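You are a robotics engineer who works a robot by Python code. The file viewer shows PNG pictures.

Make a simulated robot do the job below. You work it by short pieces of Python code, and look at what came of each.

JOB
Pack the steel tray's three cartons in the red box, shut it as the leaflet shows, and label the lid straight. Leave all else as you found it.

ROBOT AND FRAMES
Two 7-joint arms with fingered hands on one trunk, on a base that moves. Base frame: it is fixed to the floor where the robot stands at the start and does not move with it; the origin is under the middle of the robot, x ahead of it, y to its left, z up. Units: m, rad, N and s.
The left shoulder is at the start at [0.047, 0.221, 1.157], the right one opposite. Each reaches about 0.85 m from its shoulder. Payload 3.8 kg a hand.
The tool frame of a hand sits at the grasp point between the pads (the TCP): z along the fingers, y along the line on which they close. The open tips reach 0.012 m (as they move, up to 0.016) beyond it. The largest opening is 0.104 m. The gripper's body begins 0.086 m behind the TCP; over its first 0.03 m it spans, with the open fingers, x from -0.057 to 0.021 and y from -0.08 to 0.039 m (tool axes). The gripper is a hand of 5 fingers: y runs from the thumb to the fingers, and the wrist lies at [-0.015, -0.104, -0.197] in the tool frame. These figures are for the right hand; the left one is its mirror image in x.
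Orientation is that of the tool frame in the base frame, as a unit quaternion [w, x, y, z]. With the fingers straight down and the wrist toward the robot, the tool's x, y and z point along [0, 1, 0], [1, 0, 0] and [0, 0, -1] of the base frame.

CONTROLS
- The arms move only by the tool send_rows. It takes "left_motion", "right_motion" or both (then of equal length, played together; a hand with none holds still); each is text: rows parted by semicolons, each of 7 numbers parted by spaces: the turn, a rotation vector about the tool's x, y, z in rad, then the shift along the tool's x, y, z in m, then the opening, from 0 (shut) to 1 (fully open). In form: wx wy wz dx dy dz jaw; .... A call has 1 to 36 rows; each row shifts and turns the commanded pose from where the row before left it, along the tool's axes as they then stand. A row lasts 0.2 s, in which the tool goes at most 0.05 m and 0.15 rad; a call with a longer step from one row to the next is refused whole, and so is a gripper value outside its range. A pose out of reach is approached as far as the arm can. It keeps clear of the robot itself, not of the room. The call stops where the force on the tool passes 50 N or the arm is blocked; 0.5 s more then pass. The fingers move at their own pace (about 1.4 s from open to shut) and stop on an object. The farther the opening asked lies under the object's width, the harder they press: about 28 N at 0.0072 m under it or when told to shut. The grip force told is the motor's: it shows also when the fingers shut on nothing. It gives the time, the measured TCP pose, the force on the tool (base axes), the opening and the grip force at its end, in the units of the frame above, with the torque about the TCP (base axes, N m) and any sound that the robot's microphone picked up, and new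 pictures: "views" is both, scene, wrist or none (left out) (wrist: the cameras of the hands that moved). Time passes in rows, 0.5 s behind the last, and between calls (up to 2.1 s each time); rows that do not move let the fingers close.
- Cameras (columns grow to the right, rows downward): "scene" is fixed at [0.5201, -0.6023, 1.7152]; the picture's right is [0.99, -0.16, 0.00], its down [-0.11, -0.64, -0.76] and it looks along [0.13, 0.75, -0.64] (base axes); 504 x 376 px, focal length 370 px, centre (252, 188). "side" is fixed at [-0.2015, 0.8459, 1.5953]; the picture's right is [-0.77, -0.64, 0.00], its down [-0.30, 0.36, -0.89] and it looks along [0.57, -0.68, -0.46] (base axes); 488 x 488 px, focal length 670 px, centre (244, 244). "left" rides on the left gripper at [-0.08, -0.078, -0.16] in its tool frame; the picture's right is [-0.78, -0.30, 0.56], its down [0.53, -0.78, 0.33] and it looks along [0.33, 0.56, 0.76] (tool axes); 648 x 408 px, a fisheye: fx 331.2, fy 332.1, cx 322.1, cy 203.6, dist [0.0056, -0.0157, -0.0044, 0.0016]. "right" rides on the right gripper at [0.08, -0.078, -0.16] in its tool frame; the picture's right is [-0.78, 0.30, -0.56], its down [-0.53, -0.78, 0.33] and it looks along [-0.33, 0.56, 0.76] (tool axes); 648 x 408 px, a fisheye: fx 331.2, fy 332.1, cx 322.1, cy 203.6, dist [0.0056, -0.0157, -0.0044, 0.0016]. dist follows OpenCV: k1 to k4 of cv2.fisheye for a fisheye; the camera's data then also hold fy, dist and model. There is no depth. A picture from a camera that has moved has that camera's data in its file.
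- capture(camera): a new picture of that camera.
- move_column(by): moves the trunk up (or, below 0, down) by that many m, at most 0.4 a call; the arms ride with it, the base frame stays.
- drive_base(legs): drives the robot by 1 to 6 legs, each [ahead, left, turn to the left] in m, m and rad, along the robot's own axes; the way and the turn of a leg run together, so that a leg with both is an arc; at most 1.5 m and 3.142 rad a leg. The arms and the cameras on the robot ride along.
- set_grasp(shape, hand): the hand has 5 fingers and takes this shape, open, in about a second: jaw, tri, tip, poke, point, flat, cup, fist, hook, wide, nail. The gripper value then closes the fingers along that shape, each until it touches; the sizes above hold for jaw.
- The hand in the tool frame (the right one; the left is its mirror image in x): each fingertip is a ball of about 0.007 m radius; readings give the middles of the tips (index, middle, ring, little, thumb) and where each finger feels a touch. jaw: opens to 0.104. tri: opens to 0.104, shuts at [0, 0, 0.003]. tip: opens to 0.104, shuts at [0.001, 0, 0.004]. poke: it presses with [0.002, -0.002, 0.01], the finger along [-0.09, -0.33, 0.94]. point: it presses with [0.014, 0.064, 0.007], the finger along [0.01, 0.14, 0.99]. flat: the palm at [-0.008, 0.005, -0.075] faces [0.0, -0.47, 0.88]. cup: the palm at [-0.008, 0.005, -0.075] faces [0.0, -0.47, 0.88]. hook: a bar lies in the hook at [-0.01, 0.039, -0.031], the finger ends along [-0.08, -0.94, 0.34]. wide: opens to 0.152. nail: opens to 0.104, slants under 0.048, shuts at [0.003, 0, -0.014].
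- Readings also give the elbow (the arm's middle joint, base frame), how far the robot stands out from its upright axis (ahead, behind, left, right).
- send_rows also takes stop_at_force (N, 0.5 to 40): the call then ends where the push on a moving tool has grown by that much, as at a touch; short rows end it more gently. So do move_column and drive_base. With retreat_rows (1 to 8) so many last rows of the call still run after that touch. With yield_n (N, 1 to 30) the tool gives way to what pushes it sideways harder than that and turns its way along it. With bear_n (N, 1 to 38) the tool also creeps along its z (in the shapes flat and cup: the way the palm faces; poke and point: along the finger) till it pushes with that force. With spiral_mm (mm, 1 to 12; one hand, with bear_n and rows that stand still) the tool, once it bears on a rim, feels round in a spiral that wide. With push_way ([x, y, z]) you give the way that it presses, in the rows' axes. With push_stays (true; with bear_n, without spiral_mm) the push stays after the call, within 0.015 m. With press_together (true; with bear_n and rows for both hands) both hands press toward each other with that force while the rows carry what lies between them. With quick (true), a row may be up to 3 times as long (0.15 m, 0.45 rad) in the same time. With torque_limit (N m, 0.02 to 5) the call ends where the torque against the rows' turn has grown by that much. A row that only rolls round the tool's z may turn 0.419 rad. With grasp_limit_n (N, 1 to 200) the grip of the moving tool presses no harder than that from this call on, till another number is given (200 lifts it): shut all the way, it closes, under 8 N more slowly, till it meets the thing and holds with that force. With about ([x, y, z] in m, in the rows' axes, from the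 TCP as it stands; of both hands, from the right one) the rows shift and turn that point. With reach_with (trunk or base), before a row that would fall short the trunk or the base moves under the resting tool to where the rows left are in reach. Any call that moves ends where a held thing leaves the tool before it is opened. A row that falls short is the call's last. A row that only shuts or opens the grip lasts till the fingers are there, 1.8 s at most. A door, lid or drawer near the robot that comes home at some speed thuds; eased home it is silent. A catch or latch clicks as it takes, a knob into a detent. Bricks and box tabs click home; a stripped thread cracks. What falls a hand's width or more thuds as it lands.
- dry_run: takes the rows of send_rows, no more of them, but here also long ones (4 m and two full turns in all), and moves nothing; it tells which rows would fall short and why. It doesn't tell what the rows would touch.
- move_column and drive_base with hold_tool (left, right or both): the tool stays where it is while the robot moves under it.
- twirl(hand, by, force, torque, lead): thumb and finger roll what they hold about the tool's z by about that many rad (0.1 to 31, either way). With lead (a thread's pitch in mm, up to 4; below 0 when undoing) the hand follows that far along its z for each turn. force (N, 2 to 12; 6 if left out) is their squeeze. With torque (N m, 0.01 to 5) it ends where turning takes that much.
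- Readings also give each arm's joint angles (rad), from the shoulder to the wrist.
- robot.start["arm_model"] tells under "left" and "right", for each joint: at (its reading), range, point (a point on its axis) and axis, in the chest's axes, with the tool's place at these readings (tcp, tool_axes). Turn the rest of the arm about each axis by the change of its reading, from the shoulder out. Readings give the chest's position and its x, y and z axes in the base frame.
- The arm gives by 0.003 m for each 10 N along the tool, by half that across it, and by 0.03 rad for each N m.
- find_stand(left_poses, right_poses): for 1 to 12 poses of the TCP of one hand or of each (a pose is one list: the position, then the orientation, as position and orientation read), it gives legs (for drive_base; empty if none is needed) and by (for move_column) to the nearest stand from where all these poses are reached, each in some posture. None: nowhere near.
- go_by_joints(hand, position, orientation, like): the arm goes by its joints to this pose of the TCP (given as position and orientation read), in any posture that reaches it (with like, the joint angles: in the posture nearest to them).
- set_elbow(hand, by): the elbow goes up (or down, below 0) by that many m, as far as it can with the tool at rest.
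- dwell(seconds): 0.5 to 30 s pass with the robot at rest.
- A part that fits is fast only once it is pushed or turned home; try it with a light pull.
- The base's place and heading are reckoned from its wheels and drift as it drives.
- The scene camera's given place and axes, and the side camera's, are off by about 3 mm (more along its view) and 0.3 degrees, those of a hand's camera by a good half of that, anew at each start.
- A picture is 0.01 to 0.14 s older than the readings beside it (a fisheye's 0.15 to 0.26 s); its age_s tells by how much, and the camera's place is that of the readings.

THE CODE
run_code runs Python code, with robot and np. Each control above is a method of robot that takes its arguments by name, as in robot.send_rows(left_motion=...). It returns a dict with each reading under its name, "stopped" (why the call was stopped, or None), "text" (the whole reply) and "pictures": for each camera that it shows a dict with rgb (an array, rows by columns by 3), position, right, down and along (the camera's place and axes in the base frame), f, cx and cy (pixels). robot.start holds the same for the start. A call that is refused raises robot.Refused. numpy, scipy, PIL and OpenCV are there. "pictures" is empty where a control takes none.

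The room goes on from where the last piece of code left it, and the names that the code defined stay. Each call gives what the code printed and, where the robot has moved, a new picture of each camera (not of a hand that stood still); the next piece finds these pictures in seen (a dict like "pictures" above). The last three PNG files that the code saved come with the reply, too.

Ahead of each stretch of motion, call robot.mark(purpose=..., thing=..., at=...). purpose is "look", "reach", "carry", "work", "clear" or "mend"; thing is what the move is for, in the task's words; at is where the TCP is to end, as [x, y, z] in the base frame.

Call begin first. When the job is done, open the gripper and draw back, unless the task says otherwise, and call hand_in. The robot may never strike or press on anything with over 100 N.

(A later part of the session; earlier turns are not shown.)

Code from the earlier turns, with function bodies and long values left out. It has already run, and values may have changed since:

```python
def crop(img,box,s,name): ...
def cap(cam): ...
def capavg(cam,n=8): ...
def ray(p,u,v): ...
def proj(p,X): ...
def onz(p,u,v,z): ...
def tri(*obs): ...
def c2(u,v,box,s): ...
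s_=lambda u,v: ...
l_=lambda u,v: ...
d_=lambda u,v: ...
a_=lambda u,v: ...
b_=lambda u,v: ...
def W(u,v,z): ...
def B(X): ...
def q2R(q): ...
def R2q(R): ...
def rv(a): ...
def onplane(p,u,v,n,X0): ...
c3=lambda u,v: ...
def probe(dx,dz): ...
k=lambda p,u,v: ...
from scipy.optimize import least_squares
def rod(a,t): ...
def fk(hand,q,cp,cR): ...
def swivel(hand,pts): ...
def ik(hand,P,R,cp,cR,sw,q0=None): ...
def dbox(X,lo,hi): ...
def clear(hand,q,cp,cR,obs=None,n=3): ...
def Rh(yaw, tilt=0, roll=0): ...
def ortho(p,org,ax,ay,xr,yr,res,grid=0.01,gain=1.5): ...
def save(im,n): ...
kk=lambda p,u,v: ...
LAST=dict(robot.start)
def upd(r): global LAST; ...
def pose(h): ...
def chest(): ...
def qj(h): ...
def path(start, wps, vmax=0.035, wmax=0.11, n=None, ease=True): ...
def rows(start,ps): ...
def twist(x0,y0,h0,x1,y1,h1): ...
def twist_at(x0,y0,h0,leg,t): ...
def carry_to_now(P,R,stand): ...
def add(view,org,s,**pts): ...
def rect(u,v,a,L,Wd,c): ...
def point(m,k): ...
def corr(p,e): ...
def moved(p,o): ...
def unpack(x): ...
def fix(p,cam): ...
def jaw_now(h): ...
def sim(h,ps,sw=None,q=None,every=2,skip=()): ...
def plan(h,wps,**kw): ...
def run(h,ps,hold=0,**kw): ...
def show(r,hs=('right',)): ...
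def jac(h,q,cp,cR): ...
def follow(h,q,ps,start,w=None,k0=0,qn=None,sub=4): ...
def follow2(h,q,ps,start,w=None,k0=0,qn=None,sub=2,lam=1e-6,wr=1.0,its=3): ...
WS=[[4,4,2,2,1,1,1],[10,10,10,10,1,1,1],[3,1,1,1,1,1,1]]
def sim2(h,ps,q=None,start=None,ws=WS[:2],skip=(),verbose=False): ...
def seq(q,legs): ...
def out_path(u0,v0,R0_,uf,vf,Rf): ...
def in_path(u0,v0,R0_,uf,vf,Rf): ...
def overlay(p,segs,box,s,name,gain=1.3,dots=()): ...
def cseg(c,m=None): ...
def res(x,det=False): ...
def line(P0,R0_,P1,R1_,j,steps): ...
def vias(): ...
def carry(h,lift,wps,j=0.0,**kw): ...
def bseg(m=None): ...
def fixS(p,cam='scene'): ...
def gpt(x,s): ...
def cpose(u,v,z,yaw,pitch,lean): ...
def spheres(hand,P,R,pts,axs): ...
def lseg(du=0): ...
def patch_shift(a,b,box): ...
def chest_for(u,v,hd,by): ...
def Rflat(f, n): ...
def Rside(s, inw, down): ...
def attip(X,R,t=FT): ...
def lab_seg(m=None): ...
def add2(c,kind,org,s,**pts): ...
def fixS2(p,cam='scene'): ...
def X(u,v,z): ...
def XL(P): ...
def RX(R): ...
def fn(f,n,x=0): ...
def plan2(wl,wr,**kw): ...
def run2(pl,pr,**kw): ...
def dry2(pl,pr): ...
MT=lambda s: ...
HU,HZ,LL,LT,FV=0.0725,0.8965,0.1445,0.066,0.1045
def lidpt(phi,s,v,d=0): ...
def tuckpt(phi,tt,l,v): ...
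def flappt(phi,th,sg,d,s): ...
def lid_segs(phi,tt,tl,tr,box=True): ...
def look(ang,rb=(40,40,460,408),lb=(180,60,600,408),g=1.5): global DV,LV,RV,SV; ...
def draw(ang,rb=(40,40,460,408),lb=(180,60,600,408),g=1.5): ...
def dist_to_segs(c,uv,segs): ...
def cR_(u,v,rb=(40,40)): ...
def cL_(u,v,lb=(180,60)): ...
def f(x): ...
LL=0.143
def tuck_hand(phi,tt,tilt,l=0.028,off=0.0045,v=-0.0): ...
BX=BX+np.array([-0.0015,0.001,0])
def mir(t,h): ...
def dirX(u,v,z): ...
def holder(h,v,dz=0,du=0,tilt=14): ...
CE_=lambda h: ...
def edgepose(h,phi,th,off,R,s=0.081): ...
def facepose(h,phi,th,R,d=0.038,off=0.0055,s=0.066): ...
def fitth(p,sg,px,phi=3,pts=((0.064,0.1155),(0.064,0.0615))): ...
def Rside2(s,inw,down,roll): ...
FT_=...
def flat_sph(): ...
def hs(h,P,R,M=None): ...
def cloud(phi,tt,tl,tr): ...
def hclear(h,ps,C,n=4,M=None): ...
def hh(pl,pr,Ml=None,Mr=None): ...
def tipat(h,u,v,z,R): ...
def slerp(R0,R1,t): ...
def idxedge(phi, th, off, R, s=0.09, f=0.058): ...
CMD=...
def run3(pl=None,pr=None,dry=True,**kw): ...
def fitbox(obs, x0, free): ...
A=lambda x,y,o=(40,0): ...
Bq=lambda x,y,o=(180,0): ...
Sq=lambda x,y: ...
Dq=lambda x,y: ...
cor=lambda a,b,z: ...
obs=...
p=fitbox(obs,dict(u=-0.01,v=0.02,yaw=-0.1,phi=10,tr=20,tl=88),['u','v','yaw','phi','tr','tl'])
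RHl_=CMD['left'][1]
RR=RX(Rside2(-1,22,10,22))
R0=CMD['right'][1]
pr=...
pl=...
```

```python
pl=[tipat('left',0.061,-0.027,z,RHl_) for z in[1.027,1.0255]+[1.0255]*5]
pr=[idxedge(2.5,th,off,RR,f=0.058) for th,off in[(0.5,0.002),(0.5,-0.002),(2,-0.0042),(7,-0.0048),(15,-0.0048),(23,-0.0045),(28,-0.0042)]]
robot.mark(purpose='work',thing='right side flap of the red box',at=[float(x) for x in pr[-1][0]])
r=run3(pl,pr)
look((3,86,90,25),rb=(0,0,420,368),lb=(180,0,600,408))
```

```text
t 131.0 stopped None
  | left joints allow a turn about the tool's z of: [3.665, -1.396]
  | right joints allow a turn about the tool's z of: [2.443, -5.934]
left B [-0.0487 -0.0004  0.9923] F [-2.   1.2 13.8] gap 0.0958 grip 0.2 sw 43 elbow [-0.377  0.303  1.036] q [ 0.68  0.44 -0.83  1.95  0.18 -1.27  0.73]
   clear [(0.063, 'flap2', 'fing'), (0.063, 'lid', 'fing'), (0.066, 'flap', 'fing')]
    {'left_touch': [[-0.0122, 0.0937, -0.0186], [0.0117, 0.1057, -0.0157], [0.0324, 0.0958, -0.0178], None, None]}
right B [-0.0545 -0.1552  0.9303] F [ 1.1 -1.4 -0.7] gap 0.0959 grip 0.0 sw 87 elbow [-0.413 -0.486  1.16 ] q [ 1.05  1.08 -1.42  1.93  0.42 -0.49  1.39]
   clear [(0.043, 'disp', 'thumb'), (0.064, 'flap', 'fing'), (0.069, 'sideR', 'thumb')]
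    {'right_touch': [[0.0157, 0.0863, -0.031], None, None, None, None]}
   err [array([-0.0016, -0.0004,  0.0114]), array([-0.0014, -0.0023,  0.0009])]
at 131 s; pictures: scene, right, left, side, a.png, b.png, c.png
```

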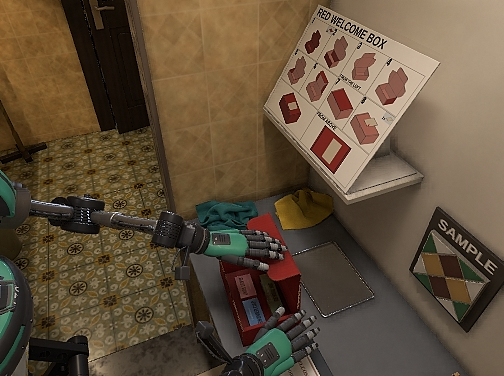

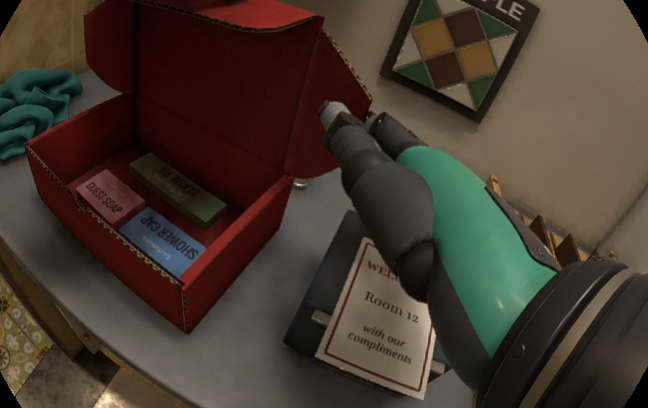

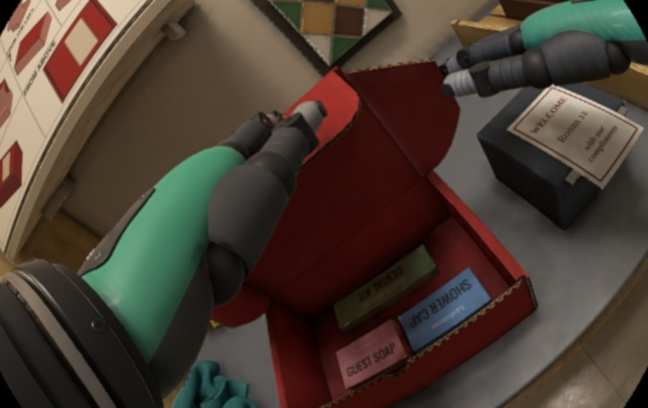

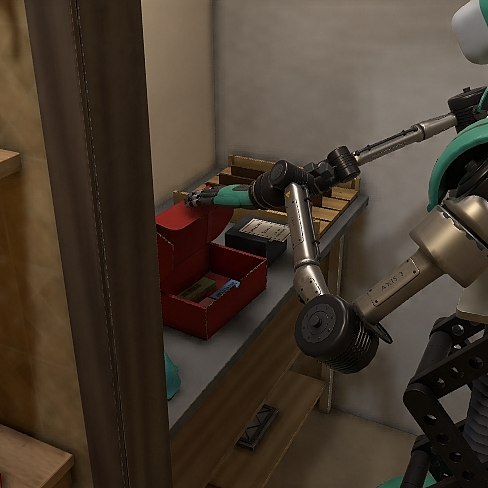

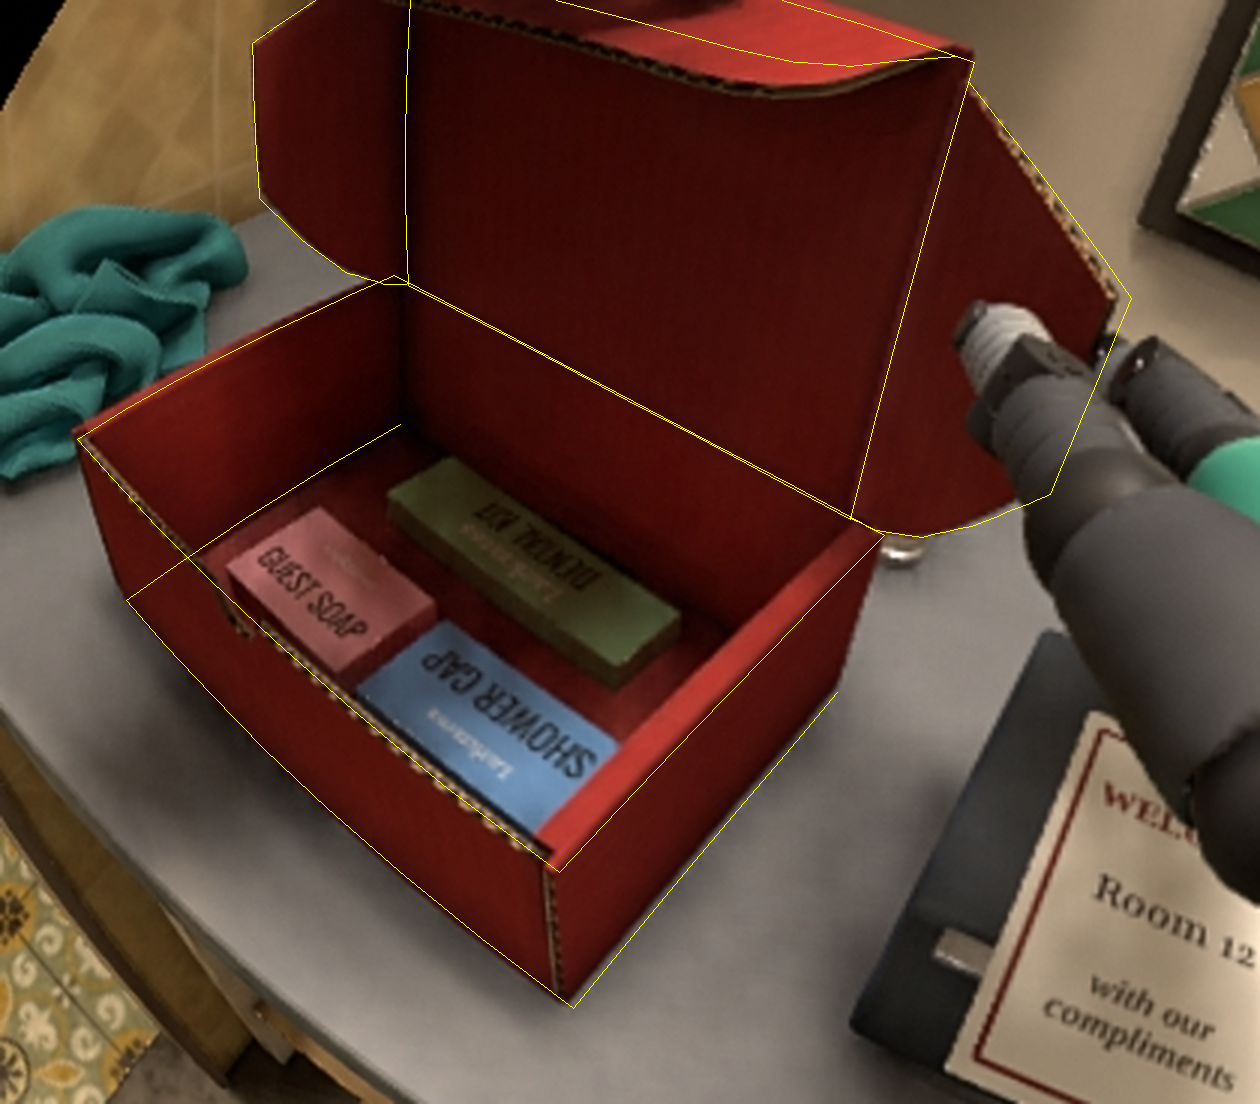

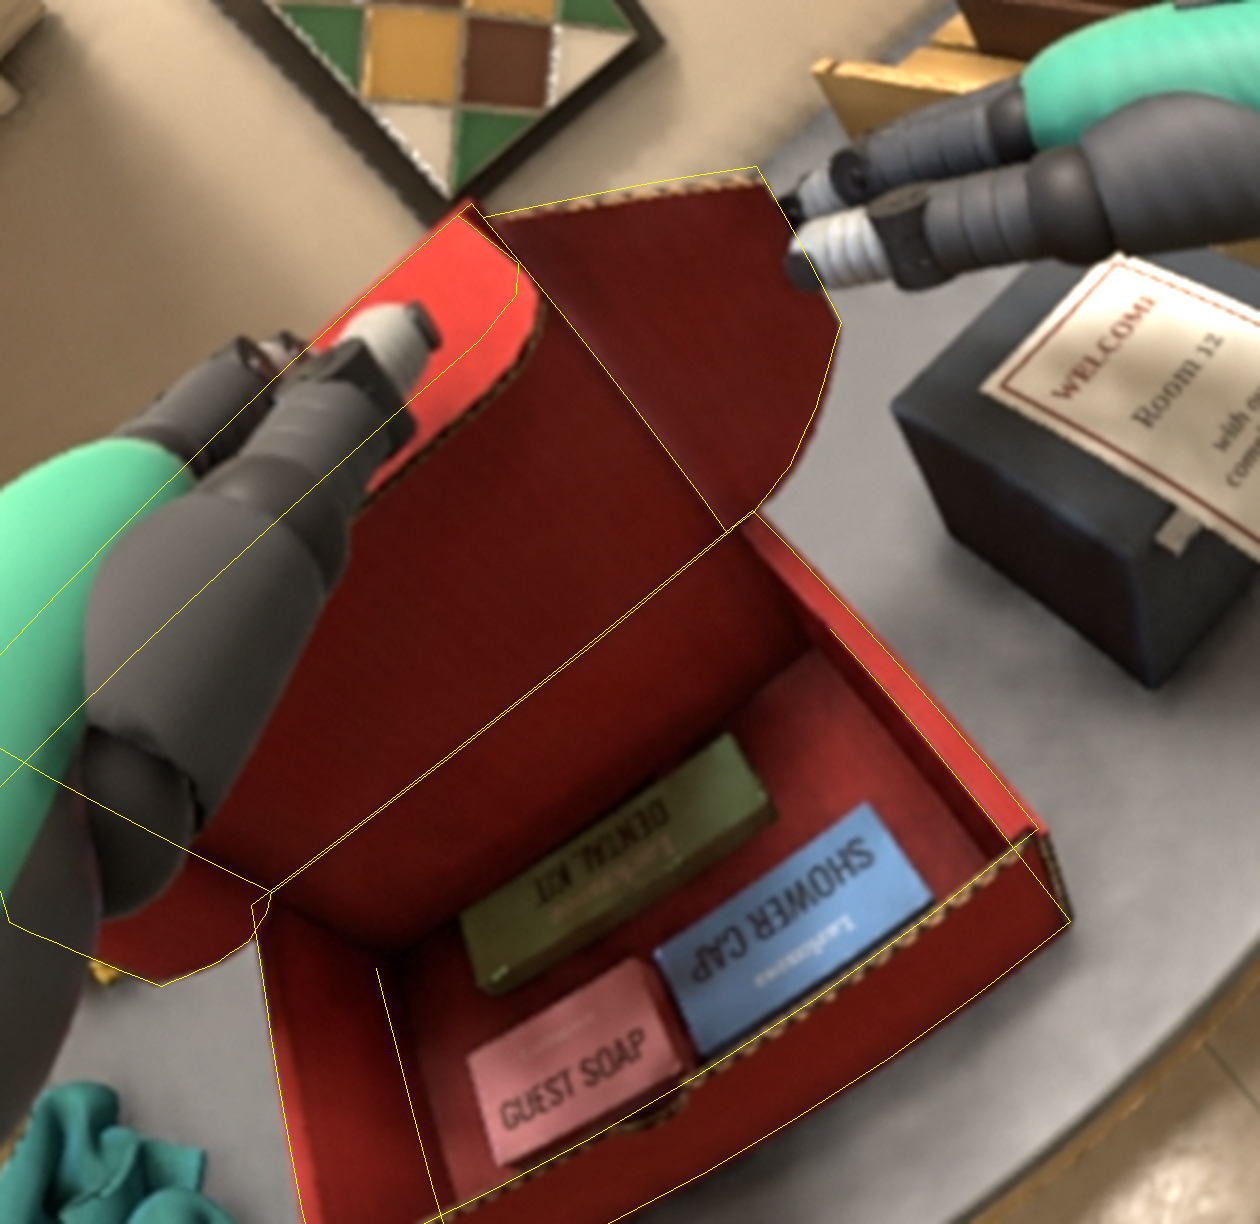

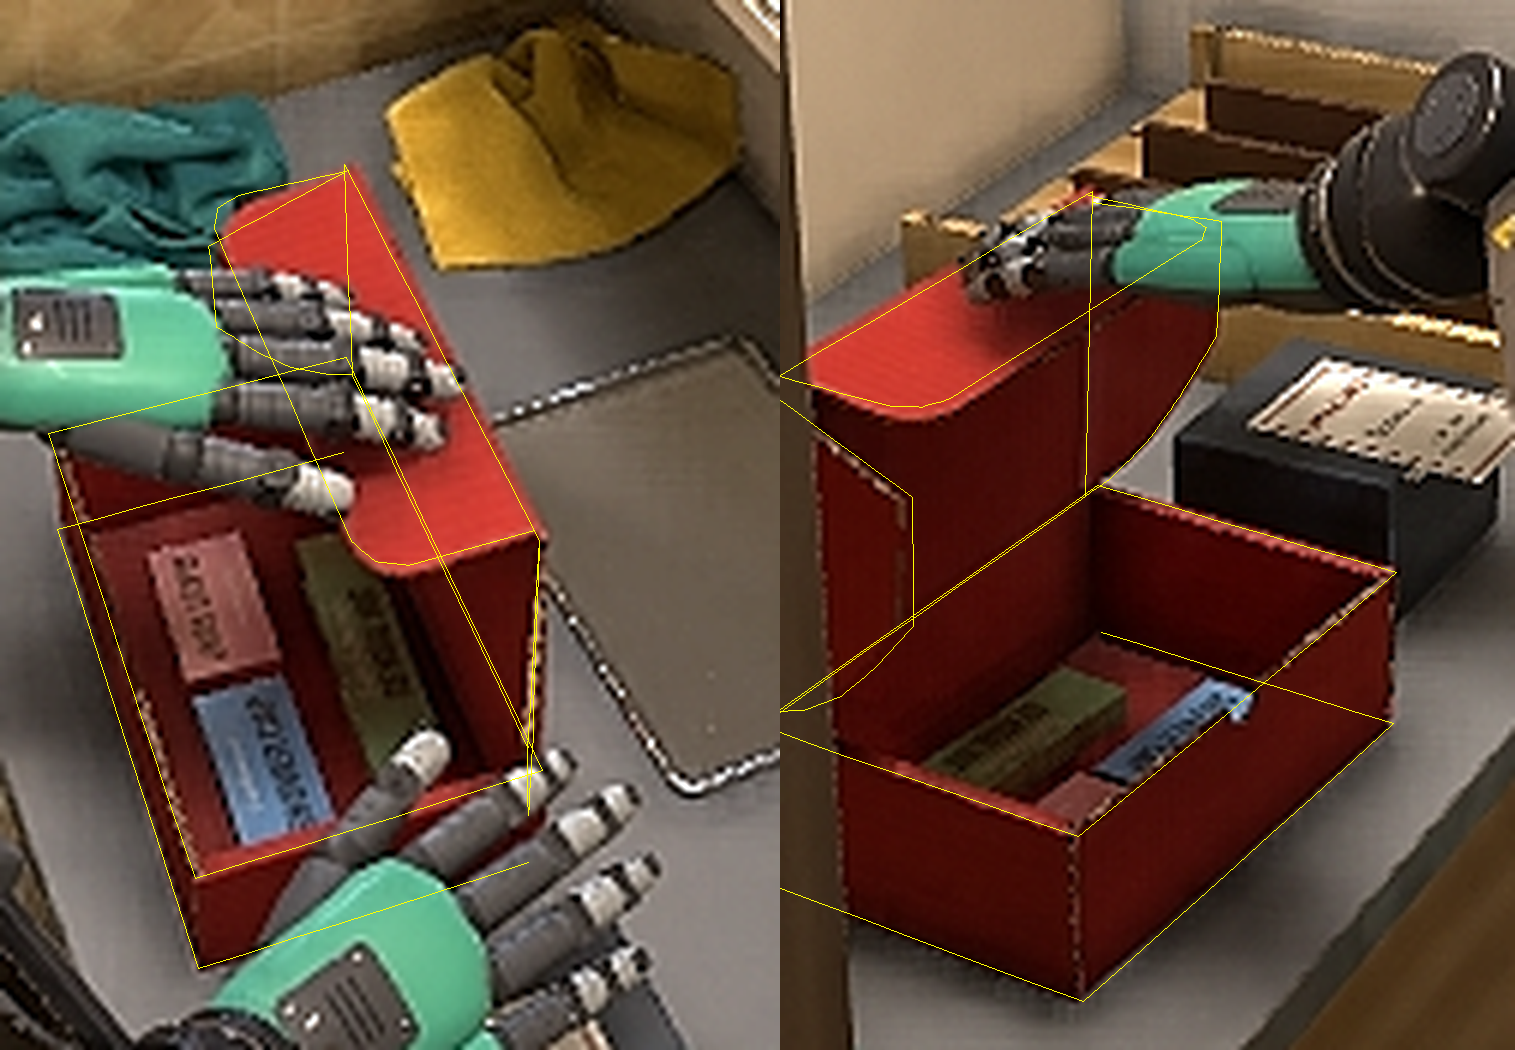

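```python
def faceR(phi,th,R,d,off,s=0.0885):
    a=np.radians(th); o=lidpt(phi,0,0); e=lambda v,dd:lidpt(phi,0,v,dd)-o
    ed=e(-np.cos(a),np.sin(a)); en=e(-np.sin(a),-np.cos(a))   # along the flap, outward normal
    P=lidpt(phi,s,-FV)+ed*d-R@FT_[0]
    tips=[P+R@t for t in FT_[:3]]; c=lidpt(phi,s,-FV)
    m=min((t-c)@en for t in tips); P=P+en*(off-m)
    return (P,R,1),[(round((P+R@t-c)@ed,3),round((P+R@t-c)@en,4)) for t in FT_[:3]]
pr=[idxedge(2.5,th,-0.0038,RR) for th in(36,48,60)]
print(faceR(2.5,60,RR,0.05,0.005)[1],XL(faceR(2.5,60,RR,0.05,0.005)[0][0]),XL(pr[-1][0]))
for th,d,off,roll in[(74,0.050,0.005,23),(89,0.051,0.0055,25),(104,0.053,0.006,28),(119,0.056,0.0065,31),(134,0.059,0.0065,34),(148,0.060,0.0065,35),(160,0.059,0.0062,35),(169,0.057,0.006,35),(173,0.056,0.006,35)]:
    p,inf=faceR(2.5,th,RX(Rside2(-1,22,10,roll)),d,off); pr.append(p); print(th,inf)
print(hh([CMD['left']]*len(pr),pr)); Cc=cloud(2.5,93,90,170); Cc.pop('flapR'); print(hclear('right',pr,Cc))
sim2('right',pr,skip=('lid','flap','flap2')); print(robot.dry_run(right_motion=rows(CMD['right'],pr))['text'][:300])
```

```text
[(np.float64(0.05), np.float64(0.005)), (np.float64(0.044), np.float64(0.0271)), (np.float64(0.058), np.float64(0.0459))] [-0.0547 -0.152   0.9299] [-0.0546 -0.1522  0.9283]
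74 [(np.float64(0.05), np.float64(0.005)), (np.float64(0.039), np.float64(0.0249)), (np.float64(0.048), np.float64(0.0463))]
89 [(np.float64(0.051), np.float64(0.0055)), (np.float64(0.036), np.float64(0.0216)), (np.float64(0.039), np.float64(0.0443))]
104 [(np.float64(0.053), np.float64(0.006)), (np.float64(0.034), np.float64(0.0172)), (np.float64(0.032), np.float64(0.0397))]
119 [(np.float64(0.056), np.float64(0.0065)), (np.float64(0.036), np.float64(0.0123)), (np.float64(0.028), np.float64(0.0332))]
134 [(np.float64(0.059), np.float64(0.0065)), (np.float64(0.039), np.float64(0.0068)), (np.float64(0.027), np.float64(0.025))]
148 [(np.float64(0.06), np.float64(0.0111)), (np.float64(0.04), np.float64(0.0065)), (np.float64(0.025), np.float64(0.0213))]
160 [(np.float64(0.059), np.float64(0.0147)), (np.float64(0.041), np.float64(0.0062)), (np.float64(0.022), np.float64(0.0175))]
169 [(np.float64(0.057), np.float64(0.0173)), (np.float64(0.04), np.float64(0.006)), (np.float64(0.02), np.float64(0.0142))]
173 [(np.float64(0.056), np.float64(0.0184)), (np.float64(0.04), np.float64(0.006)), (np.float64(0.02), np.float64(0.0128))]
(-0.016, 'cam', 'cam', 10)
[(0.0022, 'lid', 'middle', 11), (0.0153, 'tuck', 'thumb', 11), (0.0443, 'rim', 'little', 8), (0.0523, 'disp', 'little', 5)]
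  sim right sw 87 77 87 77 q2max 1.07 q4 1.87 2.03 q6 -0.63 miss 0.0 [(0.039, 'sideR', 'fing', 7), (0.041, 'disp', 'fing', 2), (0.044, 'front', 'fing', 6)]
  sim right sw 87 78 87 78 q2max 1.07 q4 1.87 2.03 q6 -0.63 miss 0.0 [(0.039, 'sideR', 'fing', 7), (0.041, 'disp', 'fing', 2), (0.044, 'front', 'fing', 6)]
every row is in reach
right fingertips at the last pose, as now bent (base frame): [[0.675, -0.079, 0.981], [0.694, -0.091, 0.969], [0.694, -0.112, 0.959], [0.68, -0.141, 0.95], [0.629, -0.08, 1.008]]
at 131 s; pictures: scene, side
```

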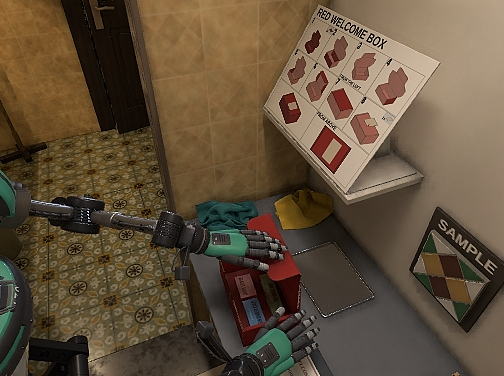

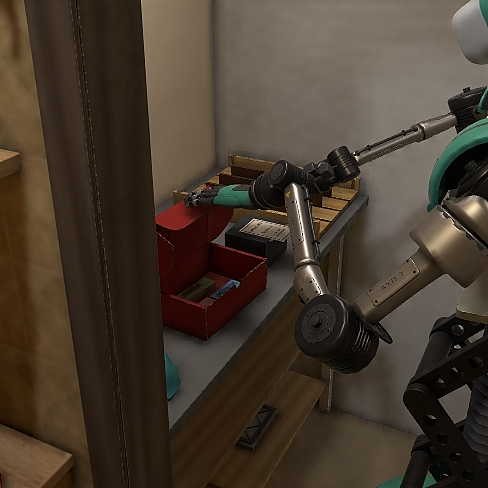

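```python
def mk(inw,down,roll,dend=0.056,s=0.0885):
    R1=RX(Rside2(-1,inw,down,roll)); out=[]; infs=[]
    for th,t in((36,0.05),(48,0.15),(60,0.3)): out.append(idxedge(2.5,th,-0.0038,slerp(RR,R1,t)))
    for th,d,off,t in[(74,0.050,0.005,0.45),(89,0.051,0.0055,0.6),(104,0.054,0.006,0.75),(119,0.057,0.0065,0.88),(134,0.060,0.0065,0.97),(148,0.060,0.0065,1),(160,0.058,0.0062,1),(169,dend,0.006,1),(173,dend-0.001,0.006,1)]:
        p,inf=faceR(2.5,th,slerp(RR,R1,t),d,off,s=s); out.append(p); infs.append(np.array(inf).round(3).tolist())
    return out,infs
for a in[(22,0,35),(28,2,35),(30,6,30),(32,4,40),(26,0,45),(34,8,25)]:
    pr,infs=mk(*a); print(a,hh([CMD['left']]*len(pr),pr),hclear('right',pr,Cc,3),infs[-5],infs[-1])
    o=np.array(follow2('right',qj('right'),pr,pose('right'),w=WS[0])); print('    q6',o[:,5].round(2),o[-1].round(2))
```

```text
(22, 0, 35) (0.022, 'cam', 'cam', 11) [(0.0026, 'lid', 'middle', 11), (0.024, 'tuck', 'thumb', 11), (0.0394, 'rim', 'little', 8)] [[0.06, 0.008], [0.039, 0.006], [0.026, 0.023]] [[0.055, 0.021], [0.04, 0.006], [0.02, 0.011]]
    q6 [-0.5  -0.51 -0.51 -0.51 -0.51 -0.52 -0.52 -0.53 -0.52 -0.52 -0.51 -0.5 ] [ 0.89  0.78 -1.38  1.82 -0.21 -0.5   1.99]
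(28, 2, 35) (0.024, 'cam', 'cam', 11) [(0.0024, 'lid', 'middle', 11), (0.0228, 'tuck', 'thumb', 11), (0.0403, 'rim', 'little', 8)] [[0.06, 0.01], [0.039, 0.006], [0.025, 0.022]] [[0.055, 0.022], [0.041, 0.006], [0.021, 0.009]]
    q6 [-0.5  -0.49 -0.47 -0.45 -0.42 -0.4  -0.39 -0.38 -0.37 -0.37 -0.36 -0.36] [ 0.93  0.82 -1.39  1.8   0.01 -0.36  1.8 ]
(30, 6, 30) (0.014, 'cam', 'cam', 11) [(0.0018, 'lid', 'ring', 11), (0.0217, 'tuck', 'thumb', 11), (0.0472, 'rim', 'little', 9)] [[0.06, 0.01], [0.039, 0.006], [0.023, 0.022]] [[0.055, 0.022], [0.041, 0.006], [0.019, 0.009]]
    q6 [-0.5  -0.5  -0.49 -0.47 -0.46 -0.44 -0.43 -0.42 -0.42 -0.42 -0.41 -0.41] [ 1.03  0.84 -1.44  1.82  0.3  -0.41  1.51]
(32, 4, 40) (0.02, 'thumb', 'thumb', 11) [(0.0023, 'lid', 'middle', 11), (0.019, 'tuck', 'thumb', 11), (0.0364, 'rim', 'little', 8)] [[0.06, 0.011], [0.041, 0.006], [0.027, 0.021]] [[0.055, 0.022], [0.043, 0.006], [0.024, 0.009]]
    q6 [-0.49 -0.47 -0.43 -0.39 -0.35 -0.31 -0.27 -0.25 -0.24 -0.24 -0.24 -0.23] [ 0.99  0.85 -1.43  1.76  0.26 -0.23  1.65]
(26, 0, 45) (0.023, 'thumb', 'thumb', 11) [(0.0023, 'lid', 'middle', 11), (0.0202, 'tuck', 'thumb', 11), (0.0304, 'rim', 'little', 8)] [[0.06, 0.011], [0.041, 0.006], [0.03, 0.021]] [[0.055, 0.021], [0.043, 0.006], [0.026, 0.01]]
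    q6 [-0.49 -0.48 -0.44 -0.41 -0.38 -0.35 -0.33 -0.32 -0.31 -0.31 -0.3  -0.3 ] [ 0.83  0.79 -1.31  1.77 -0.24 -0.3   2.12]
(34, 8, 25) (0.017, 'cam', 'cam', 11) [(0.0002, 'lid', 'ring', 11), (0.0228, 'tuck', 'thumb', 11), (0.0534, 'rim', 'little', 10)] [[0.06, 0.011], [0.038, 0.006], [0.021, 0.021]] [[0.055, 0.023], [0.041, 0.006], [0.018, 0.007]]
    q6 [-0.5  -0.5  -0.48 -0.46 -0.45 -0.43 -0.41 -0.41 -0.4  -0.41 -0.4  -0.4 ] [ 1.1   0.86 -1.47  1.81  0.55 -0.4   1.22]
at 131 s; pictures: none, as the robot has not moved
```

```python
pr,infs=mk(25,-1,35); print(hh([CMD['left']]*len(pr),pr),hclear('right',pr,Cc,4)); sim2('right',pr,skip=('lid','flap','flap2'))
RR1=pr[-1][1]
robot.mark(purpose='work',thing='right side flap of the red box',at=[float(x) for x in pr[-1][0]])
r=run3(None,pr)
look((2.5,92,90,170),rb=(60,0,480,368),lb=(180,0,600,408))
P,R=pose('right'); print([XL(P+R@np.array(t)).round(4) for t in LAST['right_fingertips']])
```

```text
(0.028, 'thumb', 'thumb', 11) [(0.0025, 'lid', 'middle', 11), (0.0252, 'tuck', 'thumb', 11), (0.039, 'rim', 'little', 8), (0.0452, 'disp', 'little', 4)]
  sim right sw 87 76 87 76 q2max 1.07 q4 1.79 1.98 q6 -0.5 miss 0.0 [(0.025, 'front', 'thumb', 10), (0.025, 'sideR', 'fing', 7), (0.031, 'disp', 'fing', 4)]
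  sim right sw 87 79 87 79 q2max 1.07 q4 1.79 1.98 q6 -0.5 miss 0.0 [(0.025, 'front', 'thumb', 10), (0.025, 'sideR', 'fing', 7), (0.031, 'disp', 'fing', 4)]
t 134.0 stopped None
  | right joints allow a turn about the tool's z of: [2.793, -5.411]
left B [-0.0484 -0.0002  0.9921] F [-0.1  0.9 12.9] gap 0.0002 grip 0.1 sw 43 elbow [-0.38   0.302  1.032] q [ 0.69  0.44 -0.83  1.94  0.18 -1.28  0.73]
   clear [(0.062, 'flap2', 'fing'), (0.062, 'lid', 'fing'), (0.065, 'flap', 'fing')]
    {'left_touch': [None, [0.0114, 0.1059, -0.0171], [0.0319, 0.0973, -0.0191], None, None]}
right B [-0.0536 -0.0329  0.9226] F [-1.7 -0.8 -0.7] gap 0.0001 grip 0.1 sw 70 elbow [-0.401 -0.428  1.074] q [ 0.75  0.78 -1.21  1.81 -0.11 -0.4   1.77]
   clear [(0.027, 'front', 'thumb'), (0.029, 'sideR', 'fing'), (0.053, 'disp', 'palm')]
    {'right_touch': [None, [-0.0142, 0.1133, -0.0161], None, None, None]}
   err [array([-0.0012, -0.0001,  0.0112]), array([-0.0037,  0.0003,  0.0022])]
[array([ 0.0353, -0.0523,  0.9859]), array([ 0.0547, -0.0631,  0.9731]), array([ 0.0547, -0.0856,  0.9605]), array([ 0.0396, -0.1112,  0.9473]), array([-0.0148, -0.051 ,  1.002 ])]
at 134 s; pictures: scene, right, side, a.png, b.png, c.png
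```

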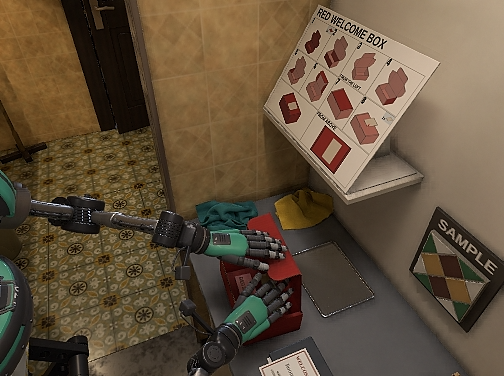

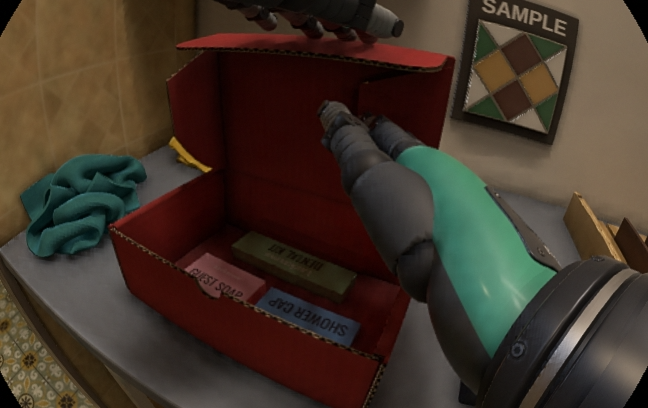

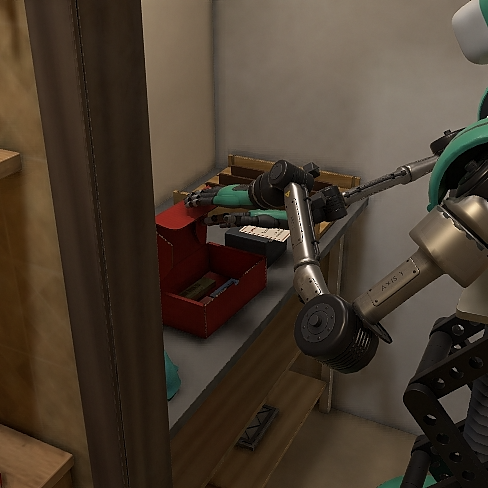

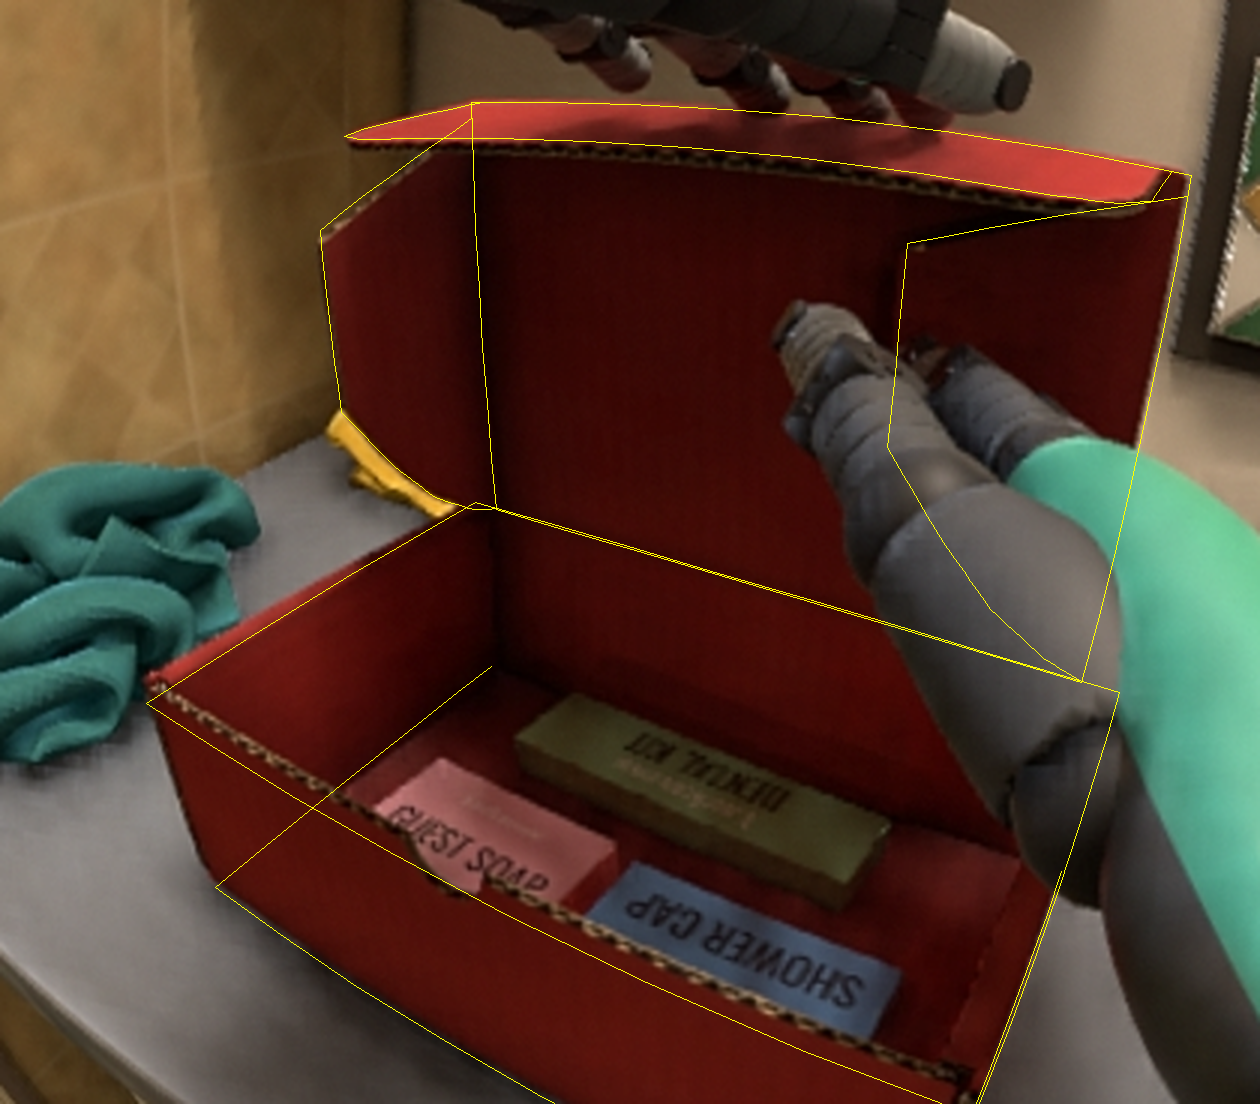

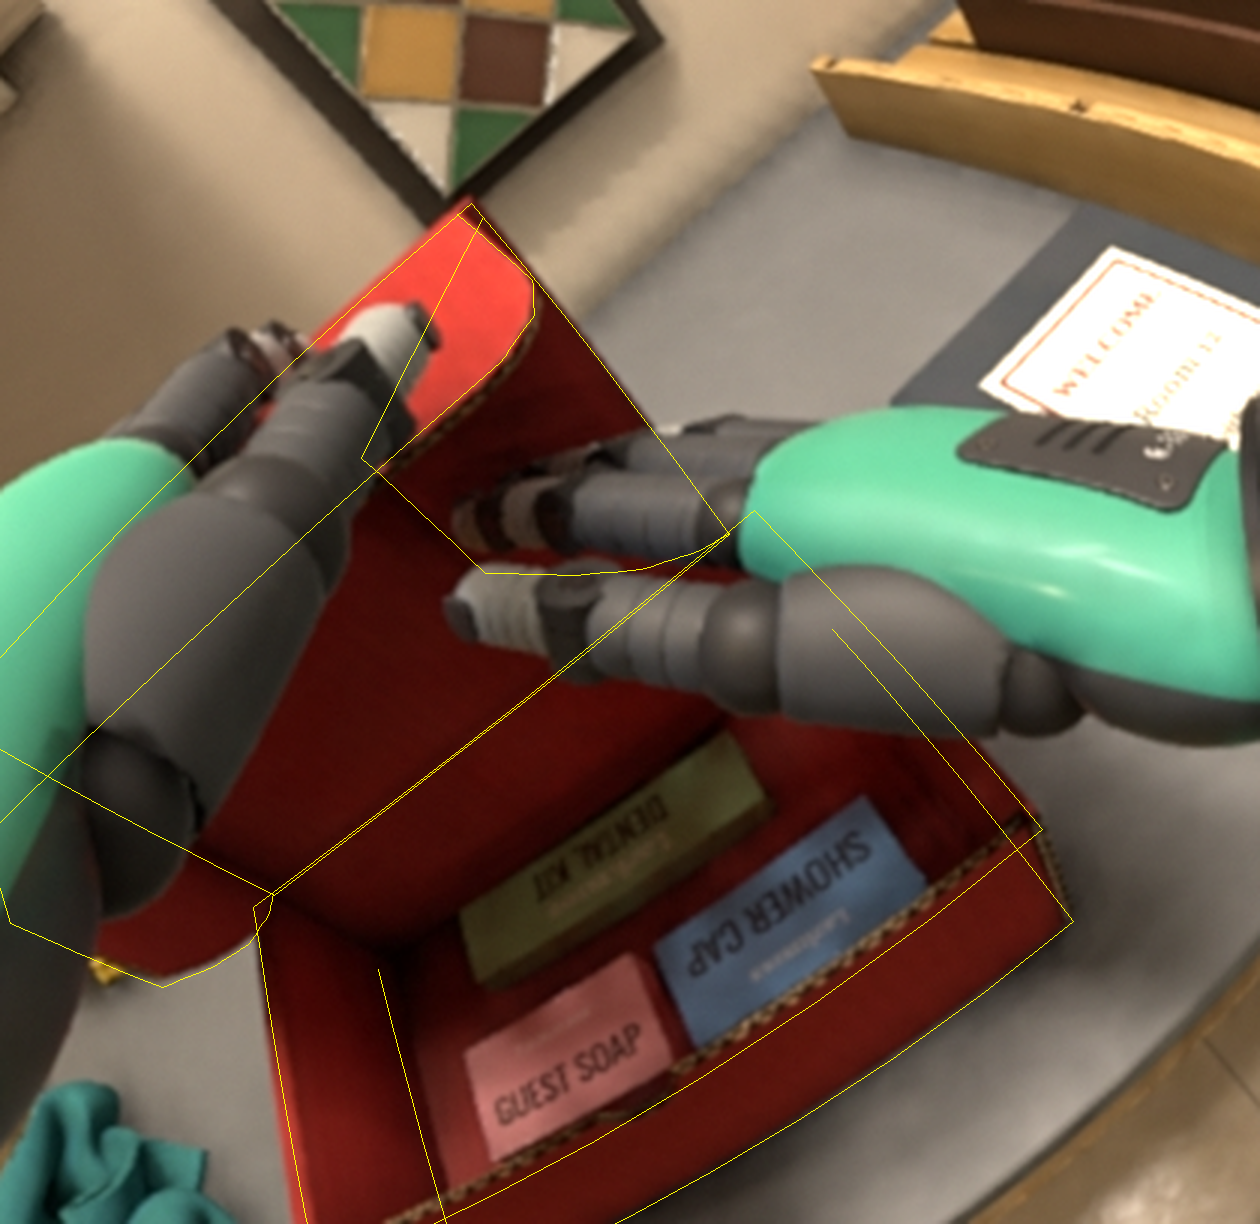

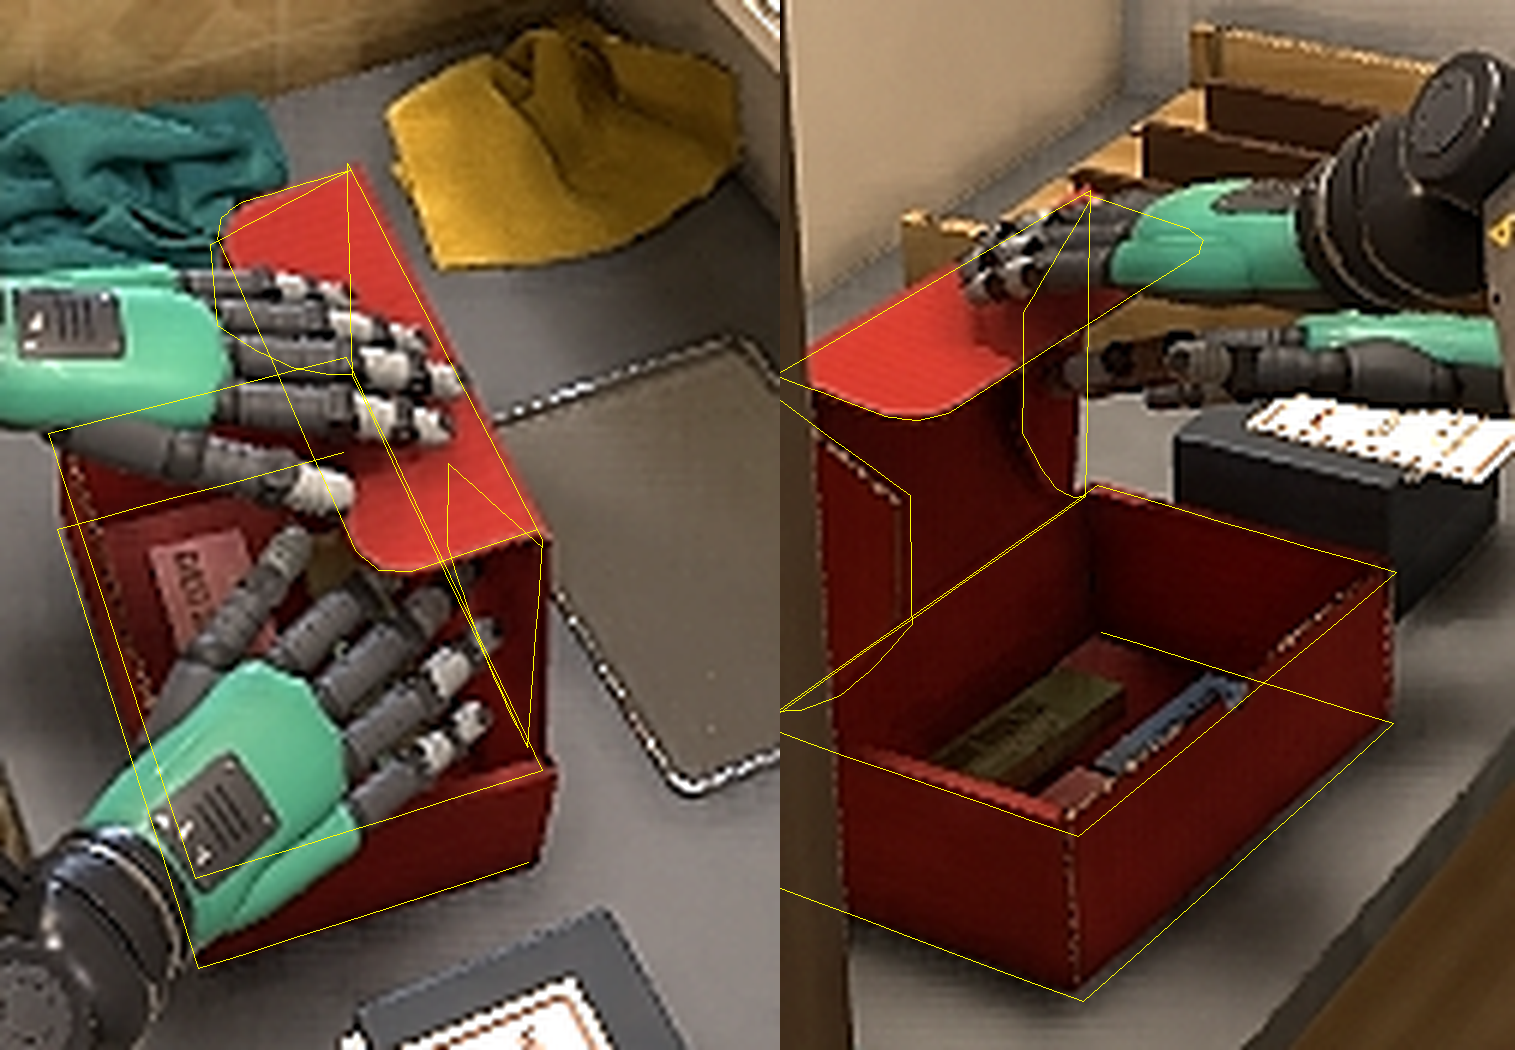

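```python
pr=[(CMD['right'][0]+dirX(0.0045,0,0),RR1,1)]*2
for th,d,off in[(170,0.056,0.006),(156,0.058,0.007),(136,0.058,0.008),(114,0.055,0.009),(94,0.054,0.012),(82,0.058,0.020)]:
    pr.append(faceR(2.5,th,RR1,d,off)[0])
robot.mark(purpose='work',thing='right side flap of the red box',at=[float(x) for x in pr[-1][0]])
r=run3(None,pr)
look((2.5,92,90,88),rb=(20,0,440,368),lb=(180,0,600,408))
```

```text
t 136.9 stopped None
  | right joints allow a turn about the tool's z of: [2.618, -5.411]
left B [-0.0487 -0.0004  0.9924] F [-2.1  1.  13.7] gap 0.0959 grip 0.0 sw 43 elbow [-0.38   0.301  1.034] q [ 0.68  0.44 -0.83  1.95  0.18 -1.27  0.73]
   clear [(0.064, 'flap2', 'fing'), (0.065, 'lid', 'fing'), (0.067, 'flap', 'fing')]
    {'left_touch': [[-0.0119, 0.0949, -0.0195], [0.0106, 0.1061, -0.0162], [0.0322, 0.0972, -0.0174], None, None]}
right B [-0.0849 -0.112   0.9206] F [-0.4  0.4  0.5] gap 0.0001 grip 0.1 sw 77 elbow [-0.453 -0.479  1.1  ] q [ 0.58  1.02 -1.08  1.94 -0.15 -0.27  1.82]
   clear [(0.022, 'disp', 'fing'), (0.041, 'sideR', 'fing'), (0.044, 'front', 'fing')]
   err [array([-0.0016, -0.0004,  0.0115]), array([-0.0017, -0.0017,  0.0013])]
at 137 s; pictures: scene, right, side, a.png, b.png, c.png
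```

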